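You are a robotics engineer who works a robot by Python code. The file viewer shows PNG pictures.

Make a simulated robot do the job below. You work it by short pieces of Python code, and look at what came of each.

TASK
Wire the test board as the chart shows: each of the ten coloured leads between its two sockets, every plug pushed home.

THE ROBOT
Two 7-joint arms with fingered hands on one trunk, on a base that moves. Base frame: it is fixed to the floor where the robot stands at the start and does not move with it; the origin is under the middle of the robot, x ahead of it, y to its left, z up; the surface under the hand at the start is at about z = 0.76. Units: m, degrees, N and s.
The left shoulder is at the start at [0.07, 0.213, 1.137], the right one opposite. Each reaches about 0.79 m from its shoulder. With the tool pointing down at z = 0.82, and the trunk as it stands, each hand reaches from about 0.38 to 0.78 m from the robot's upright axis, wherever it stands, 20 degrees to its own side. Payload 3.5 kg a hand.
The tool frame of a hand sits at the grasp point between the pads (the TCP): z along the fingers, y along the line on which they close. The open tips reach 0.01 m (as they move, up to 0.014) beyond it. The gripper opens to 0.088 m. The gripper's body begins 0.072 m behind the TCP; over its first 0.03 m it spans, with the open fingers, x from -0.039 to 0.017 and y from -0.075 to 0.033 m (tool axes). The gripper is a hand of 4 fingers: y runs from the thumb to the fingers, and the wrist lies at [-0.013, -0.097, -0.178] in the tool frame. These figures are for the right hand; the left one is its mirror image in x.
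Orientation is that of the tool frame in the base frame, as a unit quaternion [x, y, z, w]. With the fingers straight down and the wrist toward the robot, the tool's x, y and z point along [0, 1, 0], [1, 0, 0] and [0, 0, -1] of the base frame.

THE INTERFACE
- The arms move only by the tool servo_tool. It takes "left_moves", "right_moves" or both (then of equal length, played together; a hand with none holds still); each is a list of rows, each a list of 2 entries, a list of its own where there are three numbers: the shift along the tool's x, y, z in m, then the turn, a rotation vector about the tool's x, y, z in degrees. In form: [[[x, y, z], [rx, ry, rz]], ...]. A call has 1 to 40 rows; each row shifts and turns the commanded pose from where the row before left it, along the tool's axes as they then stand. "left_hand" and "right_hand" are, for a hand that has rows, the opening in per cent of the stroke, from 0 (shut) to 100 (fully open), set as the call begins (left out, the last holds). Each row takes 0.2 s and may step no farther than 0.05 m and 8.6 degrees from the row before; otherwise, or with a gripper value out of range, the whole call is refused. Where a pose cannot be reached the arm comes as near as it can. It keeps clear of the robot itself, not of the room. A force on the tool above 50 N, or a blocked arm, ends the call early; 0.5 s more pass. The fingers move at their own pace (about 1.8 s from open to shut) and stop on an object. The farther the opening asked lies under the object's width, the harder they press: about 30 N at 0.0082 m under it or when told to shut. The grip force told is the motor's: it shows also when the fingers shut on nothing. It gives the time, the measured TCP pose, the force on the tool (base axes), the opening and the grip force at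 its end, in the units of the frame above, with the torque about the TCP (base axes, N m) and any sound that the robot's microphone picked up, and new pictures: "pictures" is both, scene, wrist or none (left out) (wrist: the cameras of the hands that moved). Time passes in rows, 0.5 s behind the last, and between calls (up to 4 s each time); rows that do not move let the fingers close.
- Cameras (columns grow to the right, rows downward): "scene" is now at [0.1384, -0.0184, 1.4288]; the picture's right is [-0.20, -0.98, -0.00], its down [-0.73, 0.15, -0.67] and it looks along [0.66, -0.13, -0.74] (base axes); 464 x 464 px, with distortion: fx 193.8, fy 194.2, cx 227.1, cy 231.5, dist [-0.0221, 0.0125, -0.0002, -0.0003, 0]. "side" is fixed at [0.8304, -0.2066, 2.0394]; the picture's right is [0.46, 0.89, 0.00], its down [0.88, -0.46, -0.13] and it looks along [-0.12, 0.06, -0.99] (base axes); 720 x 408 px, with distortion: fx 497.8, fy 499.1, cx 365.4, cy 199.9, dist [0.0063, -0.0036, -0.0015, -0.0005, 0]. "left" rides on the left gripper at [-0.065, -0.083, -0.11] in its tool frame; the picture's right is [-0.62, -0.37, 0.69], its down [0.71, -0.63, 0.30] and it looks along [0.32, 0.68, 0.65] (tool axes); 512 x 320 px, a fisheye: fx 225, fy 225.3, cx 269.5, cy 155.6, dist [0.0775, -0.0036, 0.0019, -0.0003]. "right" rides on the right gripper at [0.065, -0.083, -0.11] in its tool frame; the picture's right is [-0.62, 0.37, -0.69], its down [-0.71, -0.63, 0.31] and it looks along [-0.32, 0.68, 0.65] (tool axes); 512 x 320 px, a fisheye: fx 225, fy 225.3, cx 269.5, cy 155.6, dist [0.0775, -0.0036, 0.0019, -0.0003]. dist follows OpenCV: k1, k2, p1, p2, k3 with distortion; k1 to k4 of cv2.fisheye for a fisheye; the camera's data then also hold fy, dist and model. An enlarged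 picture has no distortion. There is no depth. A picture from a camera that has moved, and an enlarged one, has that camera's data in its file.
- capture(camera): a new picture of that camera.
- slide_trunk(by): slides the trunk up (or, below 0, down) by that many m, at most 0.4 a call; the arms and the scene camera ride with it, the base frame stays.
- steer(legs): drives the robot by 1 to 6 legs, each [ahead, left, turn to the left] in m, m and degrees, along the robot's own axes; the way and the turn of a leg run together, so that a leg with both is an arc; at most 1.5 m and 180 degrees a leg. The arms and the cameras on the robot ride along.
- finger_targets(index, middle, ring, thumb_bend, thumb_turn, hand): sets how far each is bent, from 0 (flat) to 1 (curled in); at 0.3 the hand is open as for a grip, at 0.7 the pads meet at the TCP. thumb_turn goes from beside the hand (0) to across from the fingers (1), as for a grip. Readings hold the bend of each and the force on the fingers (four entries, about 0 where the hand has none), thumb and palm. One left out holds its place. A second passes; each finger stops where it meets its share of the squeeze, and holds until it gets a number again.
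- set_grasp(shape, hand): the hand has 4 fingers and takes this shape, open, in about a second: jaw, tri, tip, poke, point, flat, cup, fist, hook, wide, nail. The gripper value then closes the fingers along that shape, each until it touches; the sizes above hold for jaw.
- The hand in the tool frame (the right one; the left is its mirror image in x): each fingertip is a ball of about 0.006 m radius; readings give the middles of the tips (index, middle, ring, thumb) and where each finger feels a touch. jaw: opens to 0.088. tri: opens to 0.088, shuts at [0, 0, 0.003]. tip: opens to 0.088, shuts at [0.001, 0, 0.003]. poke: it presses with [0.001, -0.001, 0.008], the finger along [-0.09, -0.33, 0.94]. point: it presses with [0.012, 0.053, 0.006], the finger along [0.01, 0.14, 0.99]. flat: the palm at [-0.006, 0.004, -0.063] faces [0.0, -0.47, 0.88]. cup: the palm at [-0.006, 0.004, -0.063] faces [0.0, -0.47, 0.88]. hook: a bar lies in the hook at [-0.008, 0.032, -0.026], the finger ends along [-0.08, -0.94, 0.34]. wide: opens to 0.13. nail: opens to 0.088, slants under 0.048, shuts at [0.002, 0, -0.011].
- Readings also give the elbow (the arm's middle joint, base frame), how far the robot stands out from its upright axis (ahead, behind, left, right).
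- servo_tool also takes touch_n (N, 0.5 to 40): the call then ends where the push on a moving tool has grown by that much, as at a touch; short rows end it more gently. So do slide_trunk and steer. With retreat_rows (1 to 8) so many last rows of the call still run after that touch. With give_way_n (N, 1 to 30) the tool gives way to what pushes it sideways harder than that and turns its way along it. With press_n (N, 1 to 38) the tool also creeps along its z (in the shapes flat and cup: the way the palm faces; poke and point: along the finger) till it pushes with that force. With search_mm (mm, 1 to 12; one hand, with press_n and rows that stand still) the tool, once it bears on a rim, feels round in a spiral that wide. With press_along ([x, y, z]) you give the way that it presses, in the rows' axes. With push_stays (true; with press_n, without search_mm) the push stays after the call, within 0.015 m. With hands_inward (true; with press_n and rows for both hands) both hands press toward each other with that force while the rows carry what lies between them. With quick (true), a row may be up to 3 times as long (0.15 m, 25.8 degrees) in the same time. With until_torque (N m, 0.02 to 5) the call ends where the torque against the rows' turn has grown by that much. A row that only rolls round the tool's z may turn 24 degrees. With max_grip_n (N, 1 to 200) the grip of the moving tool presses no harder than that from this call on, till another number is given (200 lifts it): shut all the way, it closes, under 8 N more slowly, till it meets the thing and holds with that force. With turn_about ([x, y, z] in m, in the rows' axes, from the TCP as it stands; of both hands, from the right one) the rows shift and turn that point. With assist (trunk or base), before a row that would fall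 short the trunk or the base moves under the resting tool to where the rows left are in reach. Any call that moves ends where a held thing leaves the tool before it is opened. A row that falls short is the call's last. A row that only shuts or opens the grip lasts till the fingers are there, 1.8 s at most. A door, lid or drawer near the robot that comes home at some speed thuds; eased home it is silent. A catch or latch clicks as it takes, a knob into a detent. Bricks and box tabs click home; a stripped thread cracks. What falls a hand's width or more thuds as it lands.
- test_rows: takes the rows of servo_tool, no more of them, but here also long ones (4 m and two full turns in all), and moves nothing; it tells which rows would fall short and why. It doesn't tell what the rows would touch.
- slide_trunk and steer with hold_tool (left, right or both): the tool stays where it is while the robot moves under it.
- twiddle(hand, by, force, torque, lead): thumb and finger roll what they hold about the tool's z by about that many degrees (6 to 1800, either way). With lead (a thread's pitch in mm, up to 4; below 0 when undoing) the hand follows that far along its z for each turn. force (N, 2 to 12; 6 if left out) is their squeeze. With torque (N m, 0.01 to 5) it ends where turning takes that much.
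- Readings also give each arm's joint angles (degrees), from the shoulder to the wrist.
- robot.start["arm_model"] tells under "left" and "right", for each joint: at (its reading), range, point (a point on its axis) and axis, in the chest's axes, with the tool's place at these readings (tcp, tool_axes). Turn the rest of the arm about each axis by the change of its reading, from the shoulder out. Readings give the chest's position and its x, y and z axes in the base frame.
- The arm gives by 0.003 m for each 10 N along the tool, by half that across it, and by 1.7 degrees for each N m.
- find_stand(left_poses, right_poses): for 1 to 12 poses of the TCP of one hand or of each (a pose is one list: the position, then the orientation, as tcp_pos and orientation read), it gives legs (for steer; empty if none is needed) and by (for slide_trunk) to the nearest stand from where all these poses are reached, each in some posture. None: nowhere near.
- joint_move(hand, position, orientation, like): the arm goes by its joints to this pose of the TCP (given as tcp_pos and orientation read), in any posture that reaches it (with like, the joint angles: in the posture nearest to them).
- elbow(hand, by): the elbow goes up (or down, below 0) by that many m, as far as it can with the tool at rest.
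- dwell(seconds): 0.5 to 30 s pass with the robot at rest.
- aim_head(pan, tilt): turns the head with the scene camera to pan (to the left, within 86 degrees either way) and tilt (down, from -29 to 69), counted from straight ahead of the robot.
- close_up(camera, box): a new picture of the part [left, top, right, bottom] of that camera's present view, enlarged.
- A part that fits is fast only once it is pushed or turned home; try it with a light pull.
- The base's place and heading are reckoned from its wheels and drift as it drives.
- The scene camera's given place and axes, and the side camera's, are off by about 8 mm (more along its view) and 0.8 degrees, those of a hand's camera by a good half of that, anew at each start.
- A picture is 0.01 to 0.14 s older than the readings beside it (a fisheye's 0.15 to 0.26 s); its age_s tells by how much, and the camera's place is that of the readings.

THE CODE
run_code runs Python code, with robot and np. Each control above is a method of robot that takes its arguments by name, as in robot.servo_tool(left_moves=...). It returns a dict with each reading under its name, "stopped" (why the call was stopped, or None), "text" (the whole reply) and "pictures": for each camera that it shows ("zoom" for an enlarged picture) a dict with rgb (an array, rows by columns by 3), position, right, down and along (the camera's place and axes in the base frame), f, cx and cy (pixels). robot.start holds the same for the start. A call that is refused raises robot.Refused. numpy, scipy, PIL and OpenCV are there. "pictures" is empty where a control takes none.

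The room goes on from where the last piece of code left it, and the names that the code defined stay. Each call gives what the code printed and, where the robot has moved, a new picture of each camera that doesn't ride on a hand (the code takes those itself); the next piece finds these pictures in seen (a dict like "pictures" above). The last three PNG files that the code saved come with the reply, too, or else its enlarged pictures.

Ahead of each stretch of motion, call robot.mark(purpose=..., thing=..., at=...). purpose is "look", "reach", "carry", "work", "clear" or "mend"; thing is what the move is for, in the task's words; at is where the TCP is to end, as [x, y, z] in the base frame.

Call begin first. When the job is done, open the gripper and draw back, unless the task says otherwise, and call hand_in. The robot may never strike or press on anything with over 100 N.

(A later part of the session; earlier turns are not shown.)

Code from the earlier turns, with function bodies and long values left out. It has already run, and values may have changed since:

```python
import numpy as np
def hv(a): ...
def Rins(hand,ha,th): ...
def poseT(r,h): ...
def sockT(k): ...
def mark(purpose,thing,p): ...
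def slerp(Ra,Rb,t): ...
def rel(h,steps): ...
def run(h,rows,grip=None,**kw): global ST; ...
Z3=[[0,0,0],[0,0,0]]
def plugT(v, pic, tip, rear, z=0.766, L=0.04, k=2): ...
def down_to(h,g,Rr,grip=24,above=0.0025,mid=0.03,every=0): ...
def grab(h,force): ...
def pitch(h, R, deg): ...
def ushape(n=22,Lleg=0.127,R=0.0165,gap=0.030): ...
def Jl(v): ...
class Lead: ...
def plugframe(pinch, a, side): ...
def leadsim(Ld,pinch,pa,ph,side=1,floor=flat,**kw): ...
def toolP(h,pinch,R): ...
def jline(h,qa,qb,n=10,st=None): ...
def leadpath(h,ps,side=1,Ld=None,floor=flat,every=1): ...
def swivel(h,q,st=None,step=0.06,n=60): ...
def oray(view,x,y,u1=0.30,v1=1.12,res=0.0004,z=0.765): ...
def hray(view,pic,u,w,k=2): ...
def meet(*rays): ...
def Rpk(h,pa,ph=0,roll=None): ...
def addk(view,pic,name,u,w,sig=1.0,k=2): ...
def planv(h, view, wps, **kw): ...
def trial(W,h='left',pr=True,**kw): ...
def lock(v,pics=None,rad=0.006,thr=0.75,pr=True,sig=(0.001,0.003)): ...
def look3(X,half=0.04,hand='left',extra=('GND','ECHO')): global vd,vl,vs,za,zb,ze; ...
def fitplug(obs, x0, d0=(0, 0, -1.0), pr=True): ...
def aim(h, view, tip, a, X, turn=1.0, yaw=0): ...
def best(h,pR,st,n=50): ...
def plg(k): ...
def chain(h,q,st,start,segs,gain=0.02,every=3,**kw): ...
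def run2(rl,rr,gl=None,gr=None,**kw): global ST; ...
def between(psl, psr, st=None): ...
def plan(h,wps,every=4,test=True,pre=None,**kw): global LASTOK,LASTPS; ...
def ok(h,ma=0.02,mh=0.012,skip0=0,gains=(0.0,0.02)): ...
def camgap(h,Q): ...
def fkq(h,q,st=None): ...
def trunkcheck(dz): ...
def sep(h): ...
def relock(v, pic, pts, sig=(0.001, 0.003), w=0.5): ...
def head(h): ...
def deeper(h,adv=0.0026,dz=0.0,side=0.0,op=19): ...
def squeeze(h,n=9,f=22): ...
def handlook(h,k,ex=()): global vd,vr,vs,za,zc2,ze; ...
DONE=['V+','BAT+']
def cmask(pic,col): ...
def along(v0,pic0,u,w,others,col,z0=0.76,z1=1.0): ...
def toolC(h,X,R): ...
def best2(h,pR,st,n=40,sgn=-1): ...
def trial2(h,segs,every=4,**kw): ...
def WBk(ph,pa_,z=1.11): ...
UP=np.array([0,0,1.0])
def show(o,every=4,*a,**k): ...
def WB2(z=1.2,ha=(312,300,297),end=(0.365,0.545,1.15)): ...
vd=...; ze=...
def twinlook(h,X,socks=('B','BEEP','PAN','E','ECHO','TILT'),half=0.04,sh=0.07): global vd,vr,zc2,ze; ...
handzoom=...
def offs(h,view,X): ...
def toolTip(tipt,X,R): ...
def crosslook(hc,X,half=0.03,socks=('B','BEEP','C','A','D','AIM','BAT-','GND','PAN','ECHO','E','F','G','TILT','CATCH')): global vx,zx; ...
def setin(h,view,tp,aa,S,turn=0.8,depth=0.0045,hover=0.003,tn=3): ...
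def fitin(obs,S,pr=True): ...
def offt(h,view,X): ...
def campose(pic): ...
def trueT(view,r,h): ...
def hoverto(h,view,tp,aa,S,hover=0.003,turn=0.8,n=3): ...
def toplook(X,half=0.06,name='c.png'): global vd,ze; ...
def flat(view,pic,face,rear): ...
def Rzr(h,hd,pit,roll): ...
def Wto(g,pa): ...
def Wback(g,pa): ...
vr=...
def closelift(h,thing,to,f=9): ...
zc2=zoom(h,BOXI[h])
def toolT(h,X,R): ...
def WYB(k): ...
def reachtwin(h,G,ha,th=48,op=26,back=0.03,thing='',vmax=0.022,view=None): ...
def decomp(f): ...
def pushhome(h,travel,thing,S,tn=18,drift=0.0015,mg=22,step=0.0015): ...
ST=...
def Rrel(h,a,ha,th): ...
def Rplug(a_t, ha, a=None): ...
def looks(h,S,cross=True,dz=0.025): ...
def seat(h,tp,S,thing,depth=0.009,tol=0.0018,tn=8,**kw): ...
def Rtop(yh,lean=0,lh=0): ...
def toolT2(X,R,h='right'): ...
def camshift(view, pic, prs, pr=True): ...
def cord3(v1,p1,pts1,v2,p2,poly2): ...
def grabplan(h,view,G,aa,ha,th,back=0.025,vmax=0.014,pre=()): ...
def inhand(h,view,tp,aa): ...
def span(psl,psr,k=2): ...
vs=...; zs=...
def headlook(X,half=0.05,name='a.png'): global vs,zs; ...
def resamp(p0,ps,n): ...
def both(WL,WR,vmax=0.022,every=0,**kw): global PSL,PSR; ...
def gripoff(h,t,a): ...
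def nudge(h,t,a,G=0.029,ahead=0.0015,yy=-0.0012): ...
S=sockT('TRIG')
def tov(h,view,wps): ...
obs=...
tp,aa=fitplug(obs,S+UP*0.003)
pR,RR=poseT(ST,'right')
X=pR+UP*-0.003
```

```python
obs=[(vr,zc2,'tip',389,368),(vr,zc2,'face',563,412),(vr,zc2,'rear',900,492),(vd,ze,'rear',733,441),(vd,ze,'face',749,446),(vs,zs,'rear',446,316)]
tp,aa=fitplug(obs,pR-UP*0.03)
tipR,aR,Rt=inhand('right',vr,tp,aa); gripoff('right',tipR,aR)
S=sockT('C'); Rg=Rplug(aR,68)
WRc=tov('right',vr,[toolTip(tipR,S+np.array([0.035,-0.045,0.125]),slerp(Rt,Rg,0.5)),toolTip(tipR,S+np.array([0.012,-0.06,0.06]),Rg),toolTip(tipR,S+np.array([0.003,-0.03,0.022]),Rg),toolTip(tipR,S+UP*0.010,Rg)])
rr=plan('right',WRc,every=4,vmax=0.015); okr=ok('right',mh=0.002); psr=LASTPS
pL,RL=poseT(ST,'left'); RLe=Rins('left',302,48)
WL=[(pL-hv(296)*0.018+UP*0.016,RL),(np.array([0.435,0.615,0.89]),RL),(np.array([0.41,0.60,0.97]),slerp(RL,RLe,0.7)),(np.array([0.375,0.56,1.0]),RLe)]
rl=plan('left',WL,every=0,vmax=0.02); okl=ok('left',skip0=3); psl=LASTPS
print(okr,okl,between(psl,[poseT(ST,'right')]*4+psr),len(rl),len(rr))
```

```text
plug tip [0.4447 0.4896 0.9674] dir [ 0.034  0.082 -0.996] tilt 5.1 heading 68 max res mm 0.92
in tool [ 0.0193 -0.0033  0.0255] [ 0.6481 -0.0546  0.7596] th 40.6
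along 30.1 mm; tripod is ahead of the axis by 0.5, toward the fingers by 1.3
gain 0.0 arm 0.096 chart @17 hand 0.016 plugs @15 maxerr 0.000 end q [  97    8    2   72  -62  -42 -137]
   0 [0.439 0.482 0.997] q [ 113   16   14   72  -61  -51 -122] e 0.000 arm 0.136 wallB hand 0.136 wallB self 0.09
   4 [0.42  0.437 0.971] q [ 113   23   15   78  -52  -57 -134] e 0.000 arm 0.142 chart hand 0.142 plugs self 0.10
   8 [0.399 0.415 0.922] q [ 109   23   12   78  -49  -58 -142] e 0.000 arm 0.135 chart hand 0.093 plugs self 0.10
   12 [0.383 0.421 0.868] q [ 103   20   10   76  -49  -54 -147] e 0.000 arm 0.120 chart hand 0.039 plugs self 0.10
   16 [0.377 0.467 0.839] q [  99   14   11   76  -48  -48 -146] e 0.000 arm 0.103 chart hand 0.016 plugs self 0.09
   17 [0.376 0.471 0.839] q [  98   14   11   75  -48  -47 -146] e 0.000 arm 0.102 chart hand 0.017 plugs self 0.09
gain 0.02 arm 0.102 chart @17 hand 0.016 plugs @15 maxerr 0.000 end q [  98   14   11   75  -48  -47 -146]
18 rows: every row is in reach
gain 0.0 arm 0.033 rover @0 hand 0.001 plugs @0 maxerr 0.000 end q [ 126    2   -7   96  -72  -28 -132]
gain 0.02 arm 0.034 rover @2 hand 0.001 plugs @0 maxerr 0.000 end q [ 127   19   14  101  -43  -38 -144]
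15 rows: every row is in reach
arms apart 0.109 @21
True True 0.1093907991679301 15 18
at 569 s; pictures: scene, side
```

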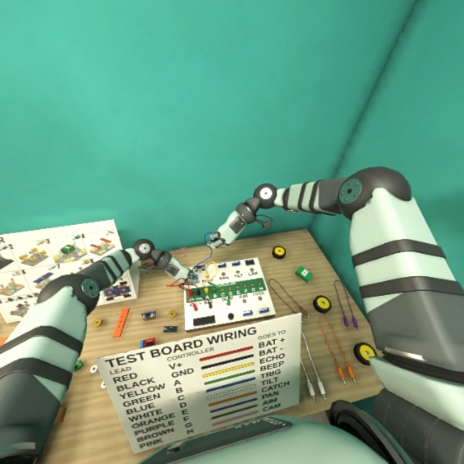

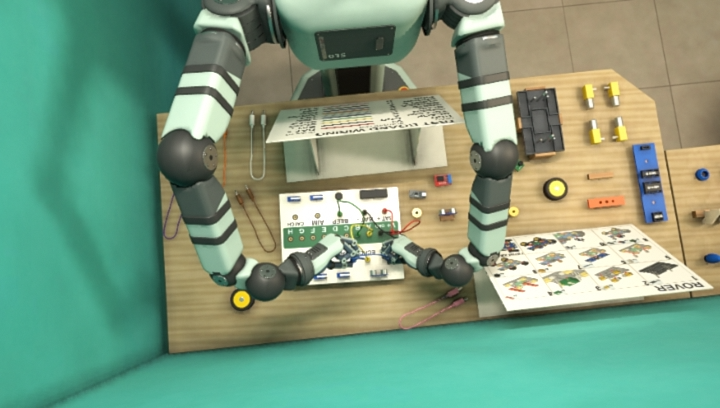

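```python
WRc=tov('right',vr,[toolTip(tipR,S+np.array([0.04,-0.025,0.118]),slerp(Rt,Rg,0.5)),toolTip(tipR,S+np.array([0.014,-0.05,0.06]),Rg),toolTip(tipR,S+np.array([0.003,-0.028,0.022]),Rg),toolTip(tipR,S+UP*0.010,Rg)])
rr=plan('right',WRc,every=0,vmax=0.015); okr=ok('right',mh=0.002)
if okr:
    mark('clear','blue plug',WL[-1][0])
    run('left',rel('left',[[0,0,0.0035]])+[Z3]+rl[:6],23); print(ST['stopped'])
    if not ST['stopped']:
        mark('carry','blue plug to C',WRc[-1][0])
        run2(rl[6:],rr+[Z3]*2); print(ST['stopped'])
    looks('right',S)
```

```text
gain 0.0 arm 0.095 chart @16 hand 0.015 plugs @14 maxerr 0.000 end q [  97    8    2   72  -62  -42 -137]
gain 0.02 arm 0.102 chart @16 hand 0.015 plugs @14 maxerr 0.000 end q [  98   14   11   75  -48  -47 -146]
17 rows: every row is in reach
left stop: None T [0.4334 0.617  0.8902] F [-0.2209  0.5579  0.2   ] w 0.0219 grip 0.1 q [  99   11    3   58  -70  -50 -122] el [0.27 0.8  1.2 ] zc 1.1793
    {'right_touch': [[0.0052, 0.0029, 0.0051], [-0.0068, 0.0049, 0.0023], None, [-0.0009, -0.0069, 0.0026]], "left joints allow a turn about the tool's z of": [60.0, -360.0]}
None
left stop: None T [0.3749 0.5593 0.9985] F [ 0.1123  0.2596 -0.5   ] w 0.0219 grip 0.1 q [ 128    4   -3   99  -66  -30 -135] el [0.23 0.76 1.34] zc 1.1819
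    {'left_mean force': [-0.63, -0.09, -0.02], 'right_mean force': [-0.02, -0.33, -0.35], 'right_touch': [[0.0039, 0.0036, 0.005], [-0.0073, 0.0042, 0.0018], None, [-0.0011, -0.0075, 0.0032]], "left joints allow a turn about the tool's z of": [40.0, -150.0], "right joints allow a turn about the tool's z of": [170.0, -50.0]}
right stop: None T [0.3784 0.472  0.8389] F [0.  0.  0.4] w 0.0063 grip 8.6 q [  98    8    1   72  -63  -42 -137] el [0.27 0.28 1.19] zc 1.1819
    {'left_mean force': [-0.63, -0.09, -0.02], 'right_mean force': [-0.02, -0.33, -0.35], 'right_touch': [[0.0039, 0.0036, 0.005], [-0.0073, 0.0042, 0.0018], None, [-0.0011, -0.0075, 0.0032]], "left joints allow a turn about the tool's z of": [40.0, -150.0], "right joints allow a turn about the tool's z of": [170.0, -50.0]}
None
right locked on ['PAN', 'D', 'E', 'TILT'] err mm 0.04 d [1.6 1.8 1.6] [ 0.06  0.12 -0.06]
side locked on ['H', 'AIM', 'CATCH', 'PAN', 'TILT'] err mm 0.08 d [0.  0.  0.1] [-0.   -0.01  0.01]
left locked on ['AIM', 'F'] err mm 0.06 d [-0.5 -0.5  0.2] [-0.11  0.05 -0.08]
at 575 s; pictures: scene, side, b.png, c.png, a.png
```

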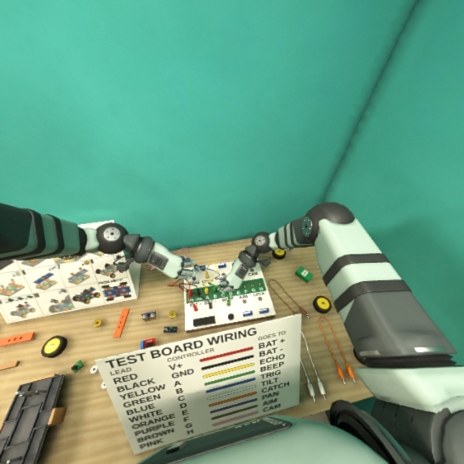

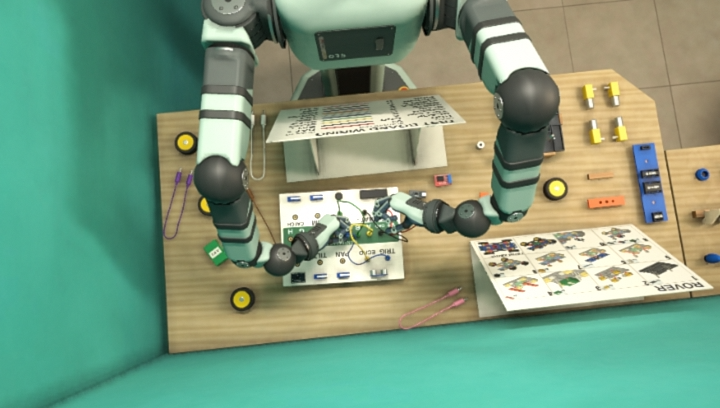

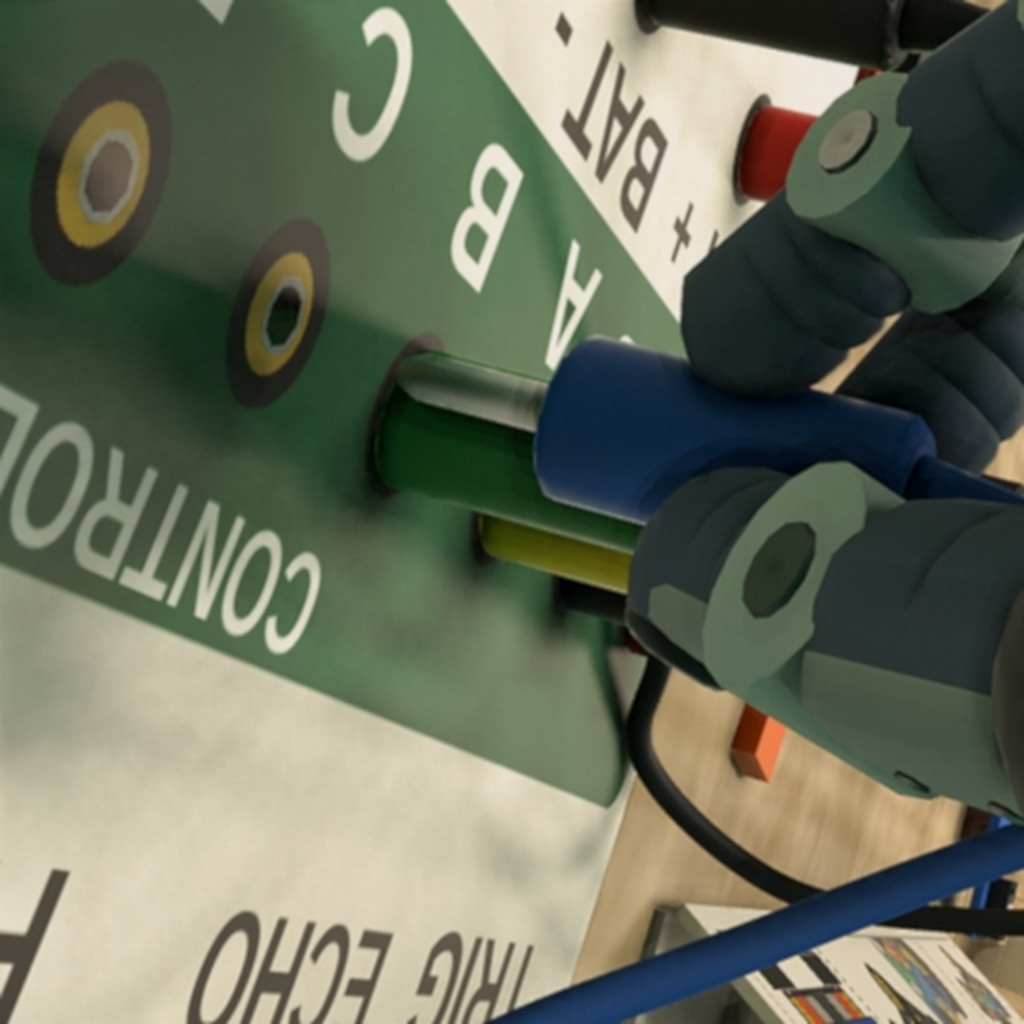

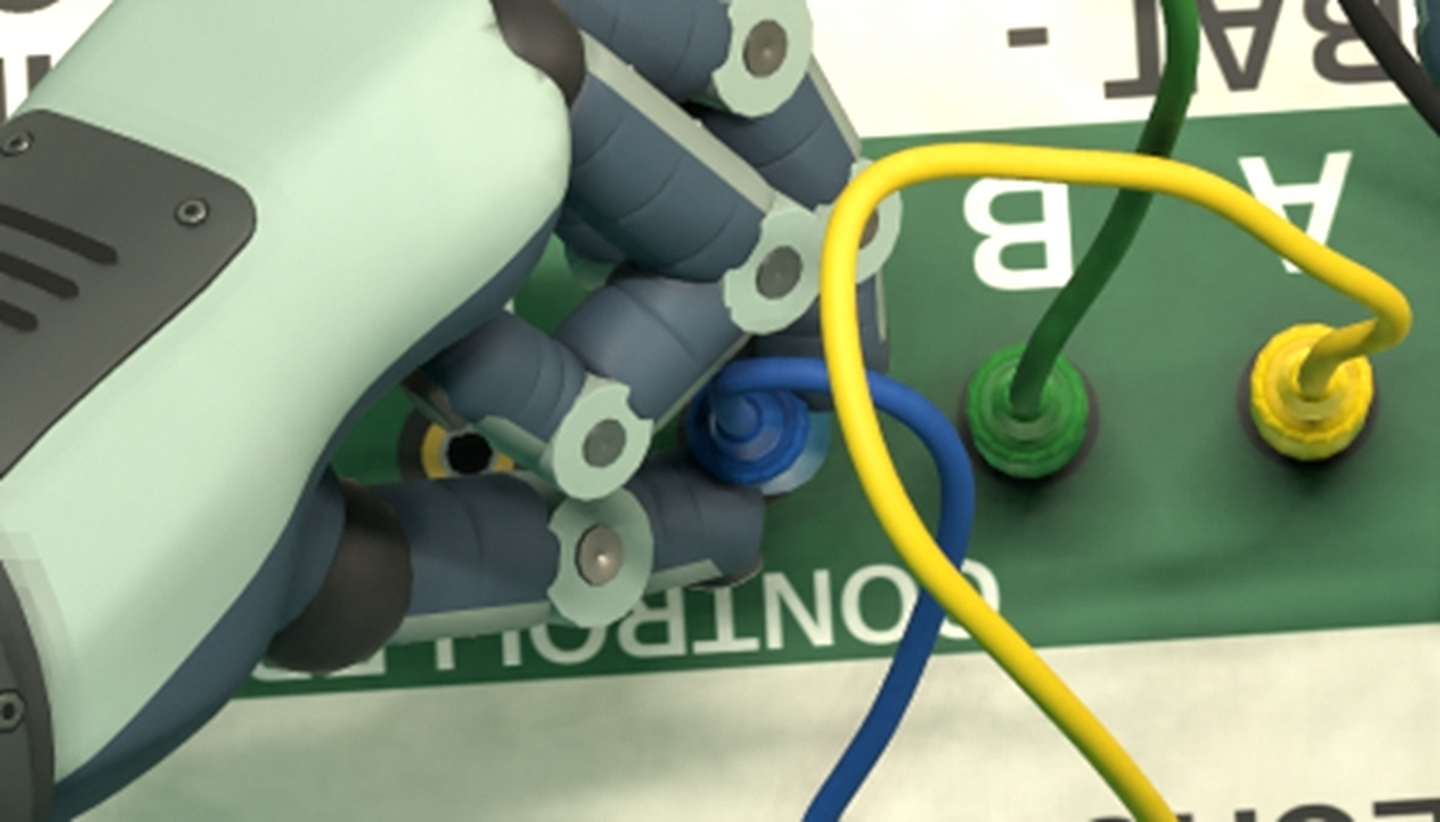

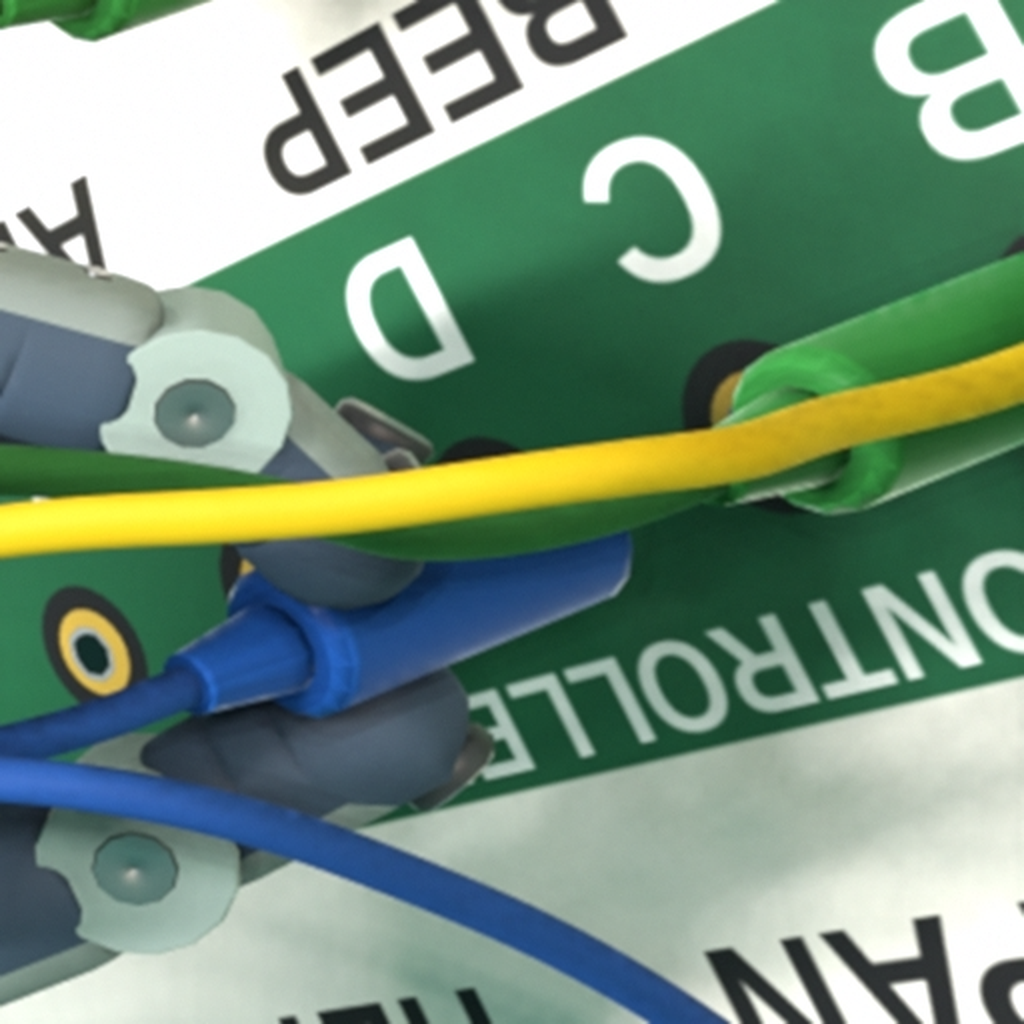

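```python
relock(vr,zc2,{'C':(277,313),'D':(101,173)})
obs=[(vr,zc2,'tip',394,369),(vr,zc2,'face',565,415),(vr,zc2,'rear',902,494),(vd,ze,'rear',748,426),(vd,ze,'face',772,438),(vx,zx,'rear',295,645),(vx,zx,'boot',185,683)]
tp,aa=fitplug(obs,S+UP*0.01); print((tp-S)*1000)
rows=hoverto('right',vr,tp,aa,S,hover=0.003)
run('right',rows+[Z3]*2)
looks('right',S)
```

```text
relock right [1.7 1.5 1.4] [ 0.25  0.22 -0.02] {'C': [0.1, -0.1], 'D': [1.5, 0.1]}
plug tip [0.3819 0.4764 0.8067] dir [-0.005  0.051 -0.999] tilt 2.9 heading 95 max res mm 0.59
[1.5596 3.4368 9.2295]
move [-1.7 -2.1 -6.2]
right stop: None T [0.3757 0.4692 0.8327] F [ 0.5753 -0.0949  0.    ] w 0.0063 grip 8.2 q [  99    6   -1   74  -62  -40 -138] el [0.28 0.29 1.2 ] zc 1.1819
    {'left_mean force': [0.0, -0.08, 0.48], 'right_mean force': [0.5, -0.16, 0.01], 'right_touch': [[0.004, 0.0027, 0.0054], [-0.0071, 0.0041, 0.002], None, [-0.0003, -0.0075, 0.0036]], "right joints allow a turn about the tool's z of": [170.0, -50.0]}
right locked on ['PAN', 'D', 'E', 'TILT'] err mm 0.04 d [2.6 1.4 1.2] [ 0.04  0.1  -0.09]
side locked on ['H', 'AIM', 'CATCH', 'PAN', 'TILT', 'CAM'] err mm 0.12 d [0.  0.  0.1] [-0.   -0.01 -0.01]
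left locked on ['AIM'] err mm 0.01 d [-0.4 -0.2  0.5] [-0.09  0.08 -0.03]
at 576 s; pictures: scene, side, b.png, c.png, a.png
```

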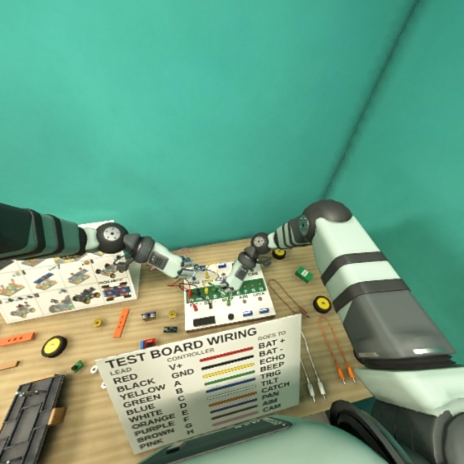

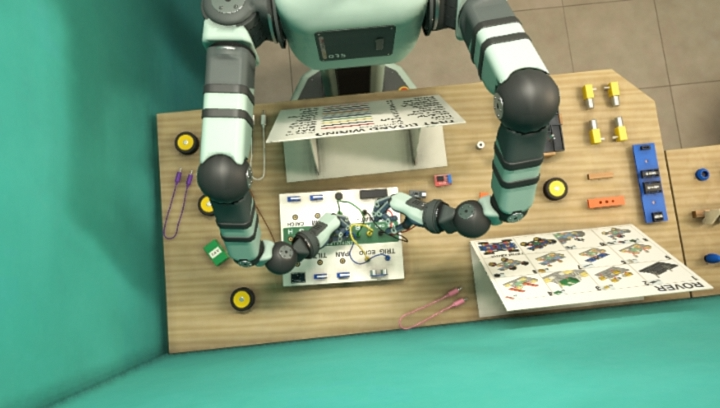

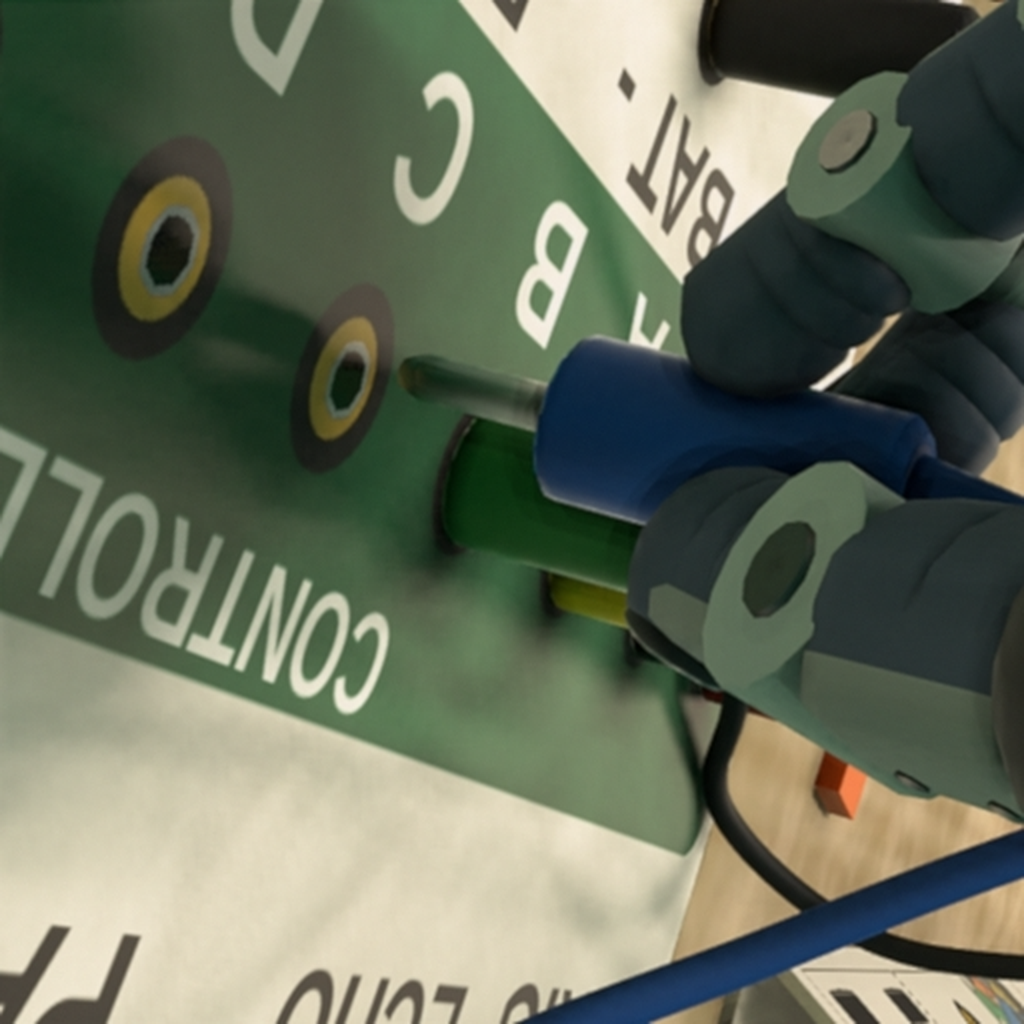

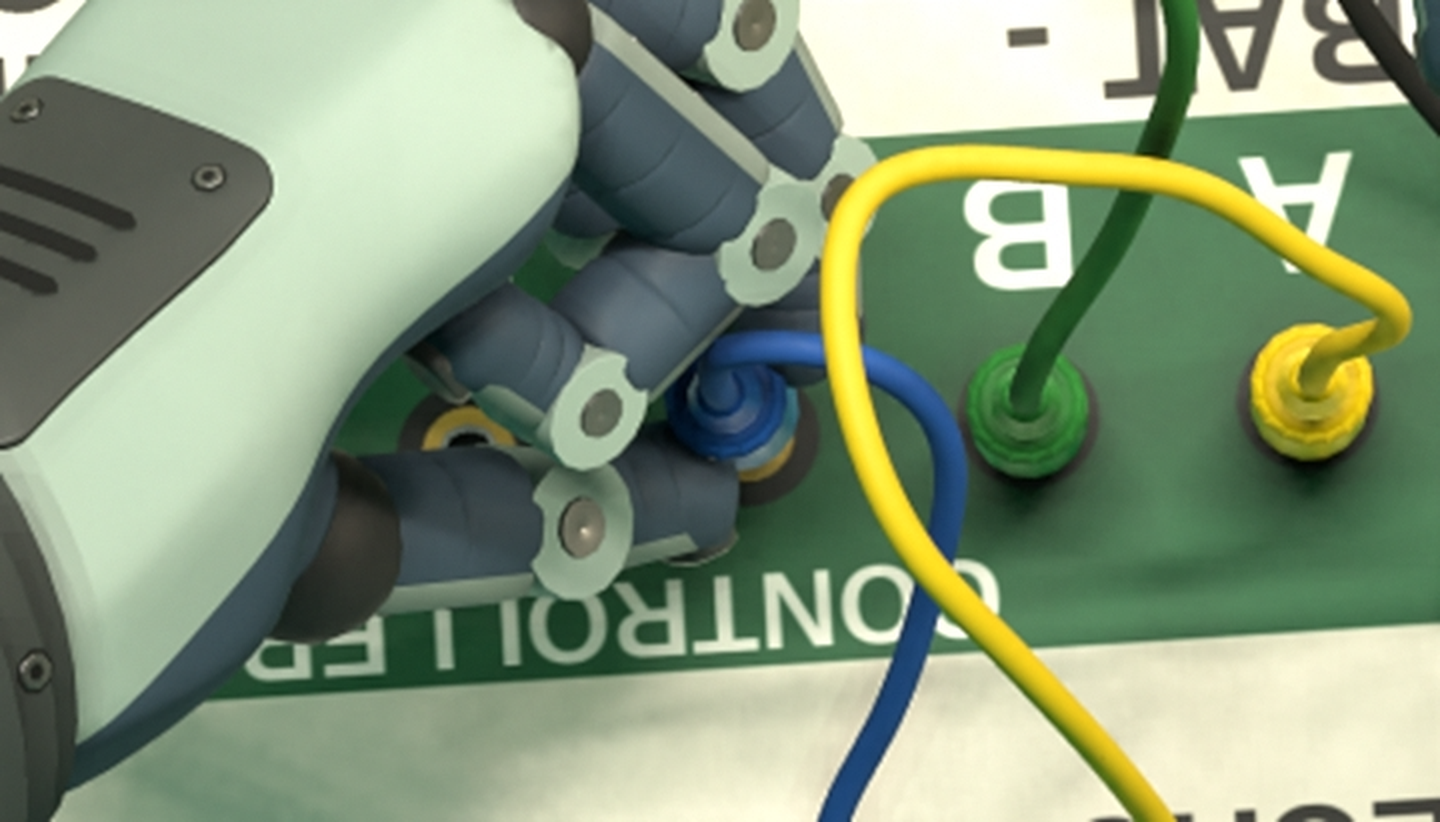

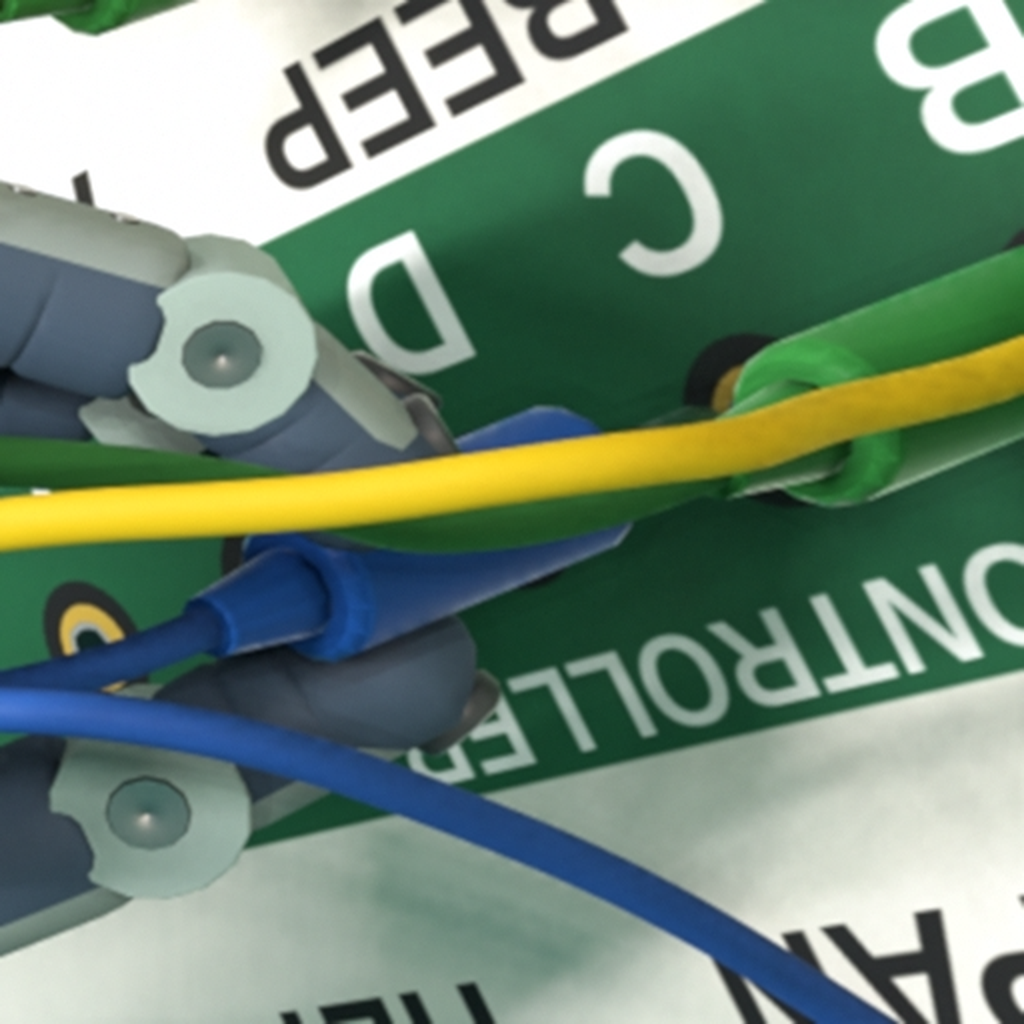

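```python
relock(vr,zc2,{'C':(343,377),'D':(162,247)})
obs=[(vr,zc2,'tip',400,373),(vr,zc2,'face',566,416),(vr,zc2,'rear',902,494),(vd,ze,'rear',727,403),(vd,ze,'face',741,417),(vx,zx,'rear',312,590),(vx,zx,'boot',203,628),(vx,zx,'face',590,472)]
tp,aa=fitplug(obs,S+UP*0.003); print((tp-S)*1000)
if seat('right',tp,S,'blue plug in C',depth=0.010,tol=0.0022):
    print(ST['stopped']); looks('right',S)
```

```text
relock right [2.7 1.2 1.2] [ 0.13  0.18 -0.09] {'C': [-0.6, 0.1], 'D': [2.7, 0.0]}
plug tip [0.3791 0.474  0.8017] dir [-0.007  0.044 -0.999] tilt 2.5 heading 99 max res mm 0.83
[-1.2324  0.9971  4.1866]
offset mm [ 1.2 -1.  -4.2]
right stop: None T [0.3774 0.4692 0.8196] F [-0.4455  0.0387  5.2   ] w 0.0064 grip 8.8 q [  96    7    0   70  -61  -40 -138] el [0.28 0.28 1.18] zc 1.1818
    {'right_touch': [[0.0044, 0.0018, 0.0056], [-0.0073, 0.0044, 0.0022], None, [-0.0009, -0.0075, 0.0036]], "right joints allow a turn about the tool's z of": [170.0, -50.0]}
  pinch [0.3786 0.4714 0.8165] ff [3.4, 5.6, 0.1, 0.0, 8.5, 0.1] tips [0.0065, 0.0051, 0.0035] [-0.0004, -0.0111, 0.0011] touch [[0.0044, 0.0018, 0.0056], [-0.0073, 0.0044, 0.0022], None, [-0.0009, -0.0075, 0.0036]] depth [0.007, -0.003, None, 0.0025]
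None
right locked on ['PAN', 'D', 'E', 'F', 'TILT'] err mm 0.06 d [0.5 0.7 2.1] [ 0.06  0.07 -0.18]
side locked on ['H', 'AIM', 'CATCH', 'PAN', 'TILT'] err mm 0.06 d [0.  0.  0.1] [-0.   -0.01  0.01]
left no sockets
at 579 s; pictures: scene, side, b.png, c.png, a.png
```

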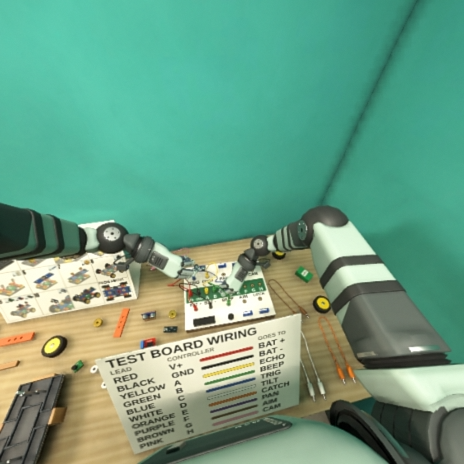

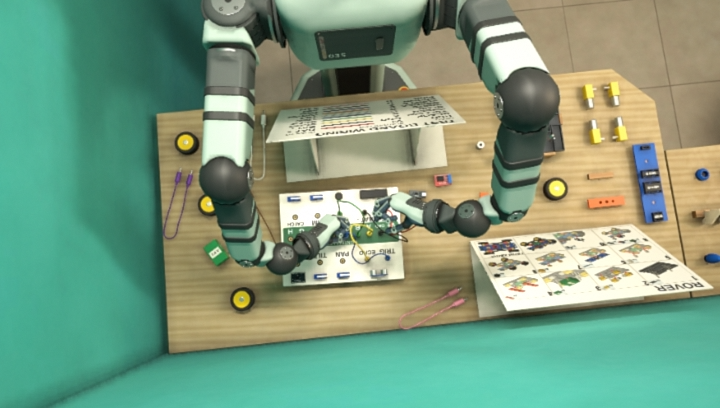

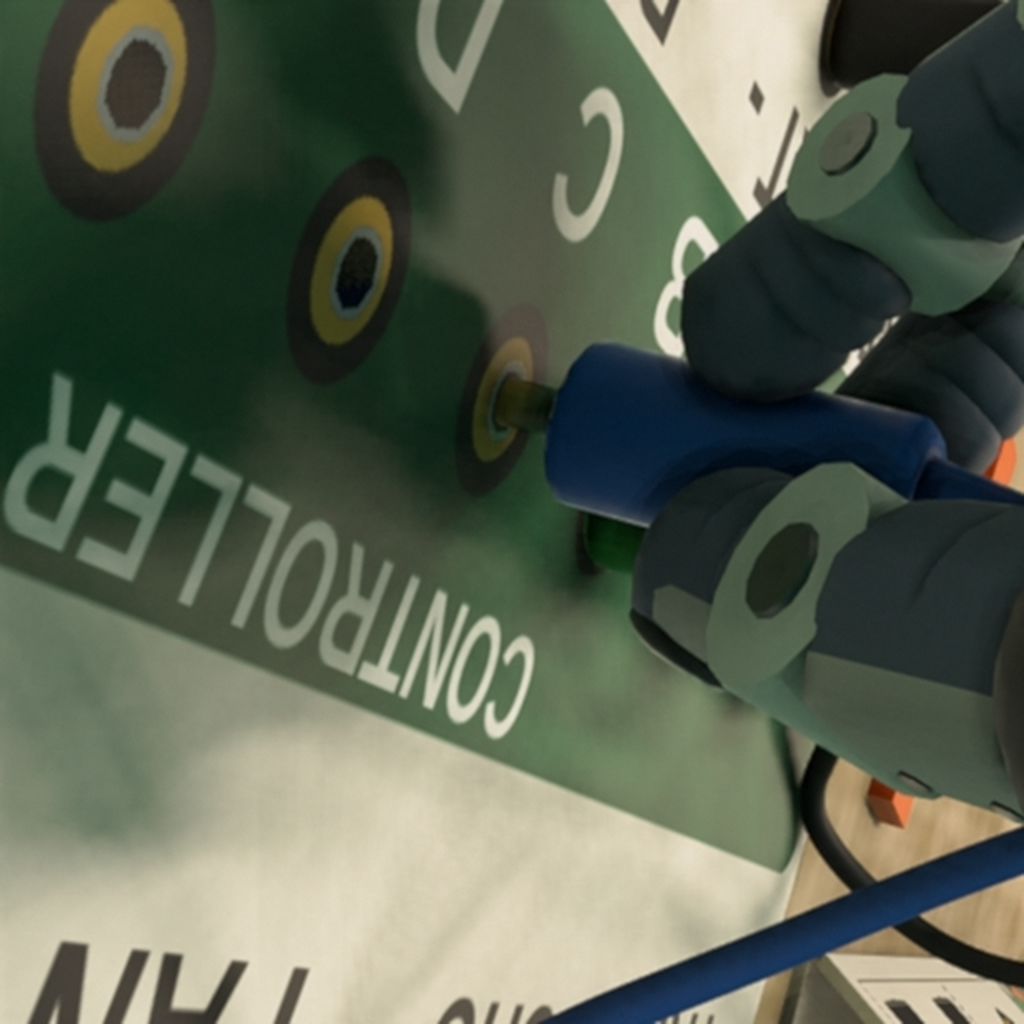

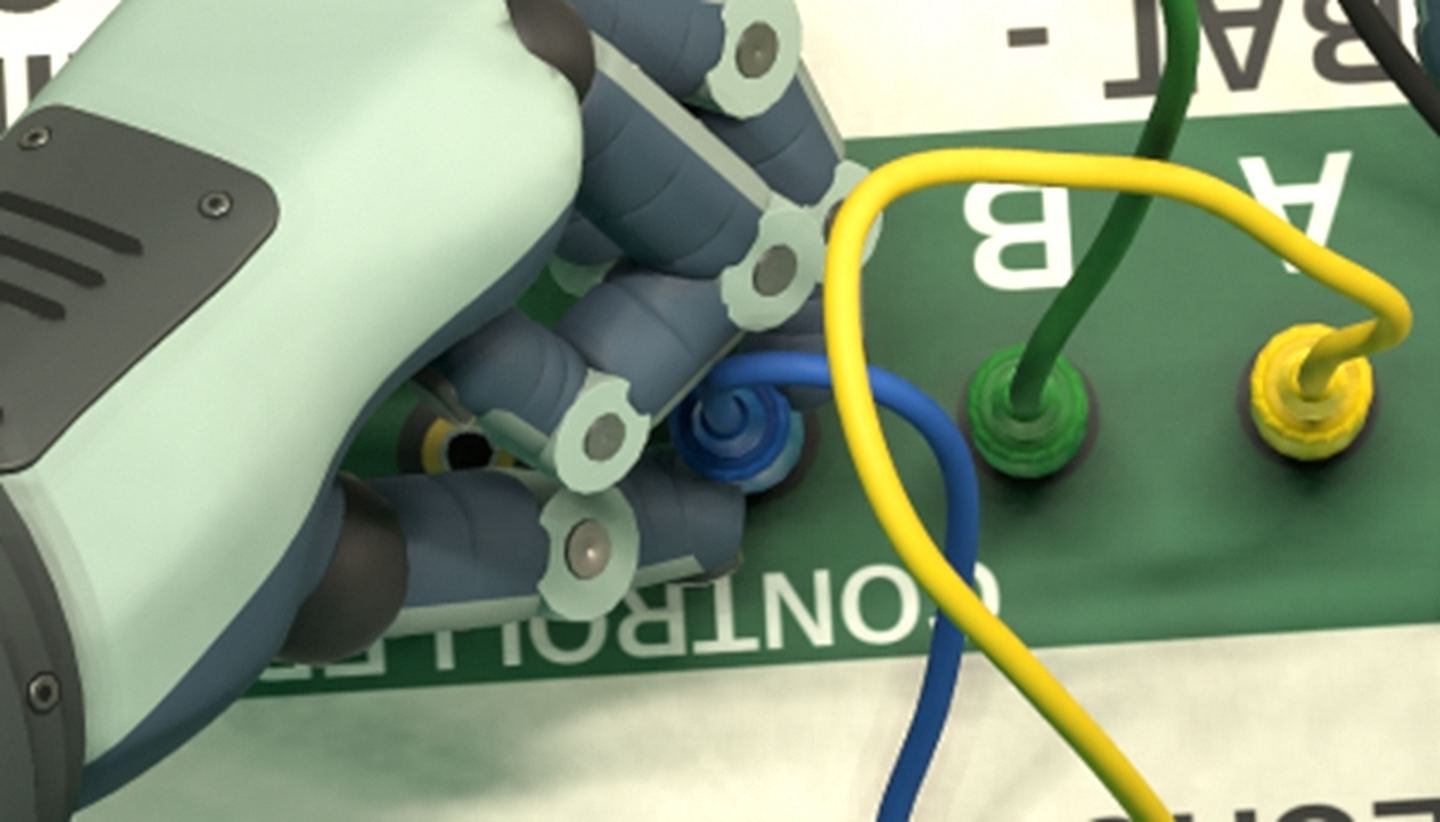

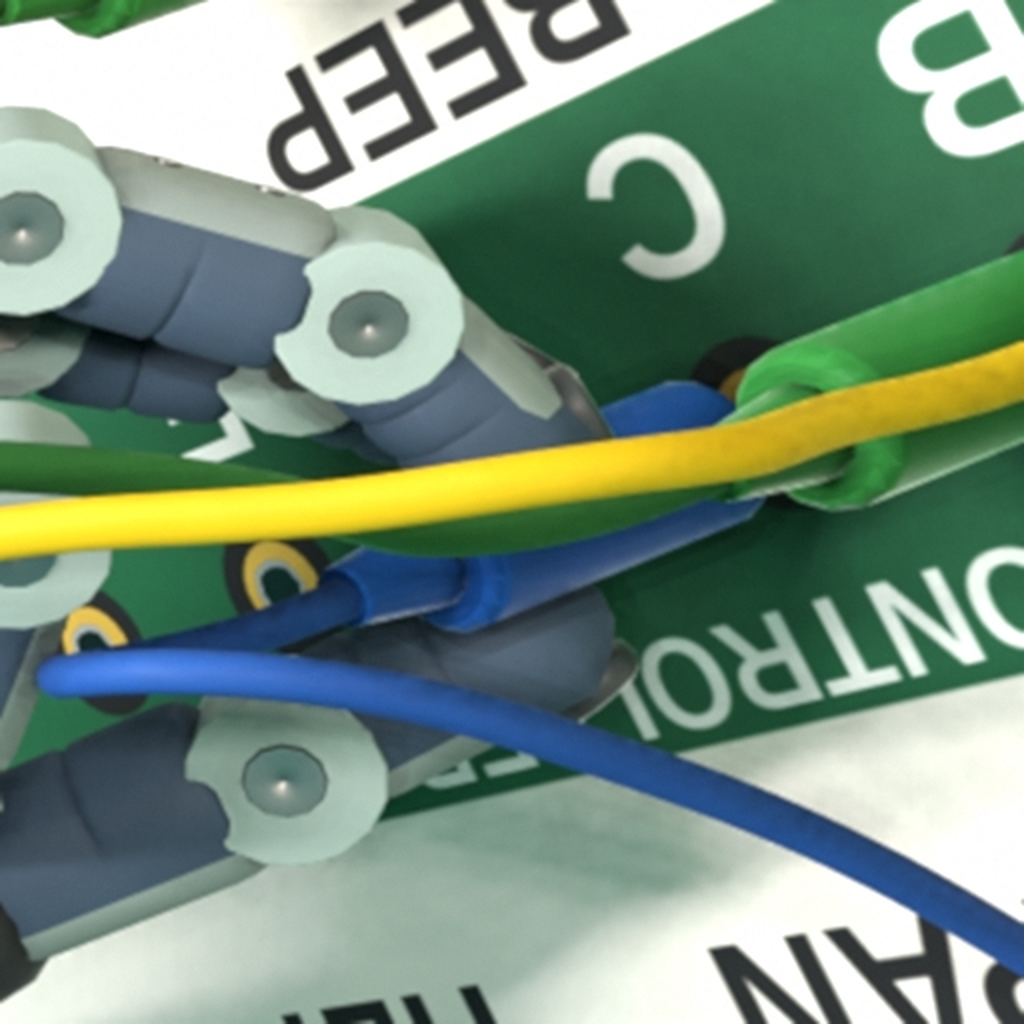

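```python
pushhome('right',0.011,'blue plug in C',S,tn=13,drift=-0.0005,mg=14)
handzoom('right',S+UP*0.02,0.04)
toplook(np.array([0.15,0.2,0.7665]),0.16,'a.png')
```

```text
right stop: None T [0.3769 0.4685 0.8124] F [-0.1704 -0.9279 11.6   ] w 0.0052 grip 13.9 q [  94    7    0   69  -61  -40 -138] el [0.28 0.28 1.17] zc 1.1812
    {'right_touch': [[0.0046, 0.002, 0.0052], [-0.0077, 0.0052, 0.002], None, [-0.0029, -0.0071, 0.0034]], "right joints allow a turn about the tool's z of": [180.0, -50.0], 'heard': 'snap'}
HEARD snap
  pinch [0.3782 0.4707 0.8093] ff [5.6, 9.1, 0.0, 0.0, 14.2, 0.0] tips [0.0062, 0.0023, 0.0023] [-0.0021, -0.0094, 0.0021] touch [[0.0046, 0.002, 0.0052], [-0.0077, 0.0052, 0.002], None, [-0.0029, -0.0071, 0.0034]] depth [0.0069, -0.0035, None, 0.0011]
right locked on ['PAN', 'D', 'E', 'F', 'TILT'] err mm 0.07 d [1.2 1.6 1.6] [-0.02  0.19 -0.02]
side locked on ['H', 'AIM', 'CATCH', 'PAN', 'TILT'] err mm 0.06 d [0.  0.  0.1] [-0.   -0.01  0.01]
side locked on ['H', 'AIM', 'CATCH', 'PAN', 'TILT'] err mm 0.06 d [0.  0.  0.1] [-0.   -0.01  0.01]
at 581 s; pictures: scene, side, b.png, c.png, a.png
```

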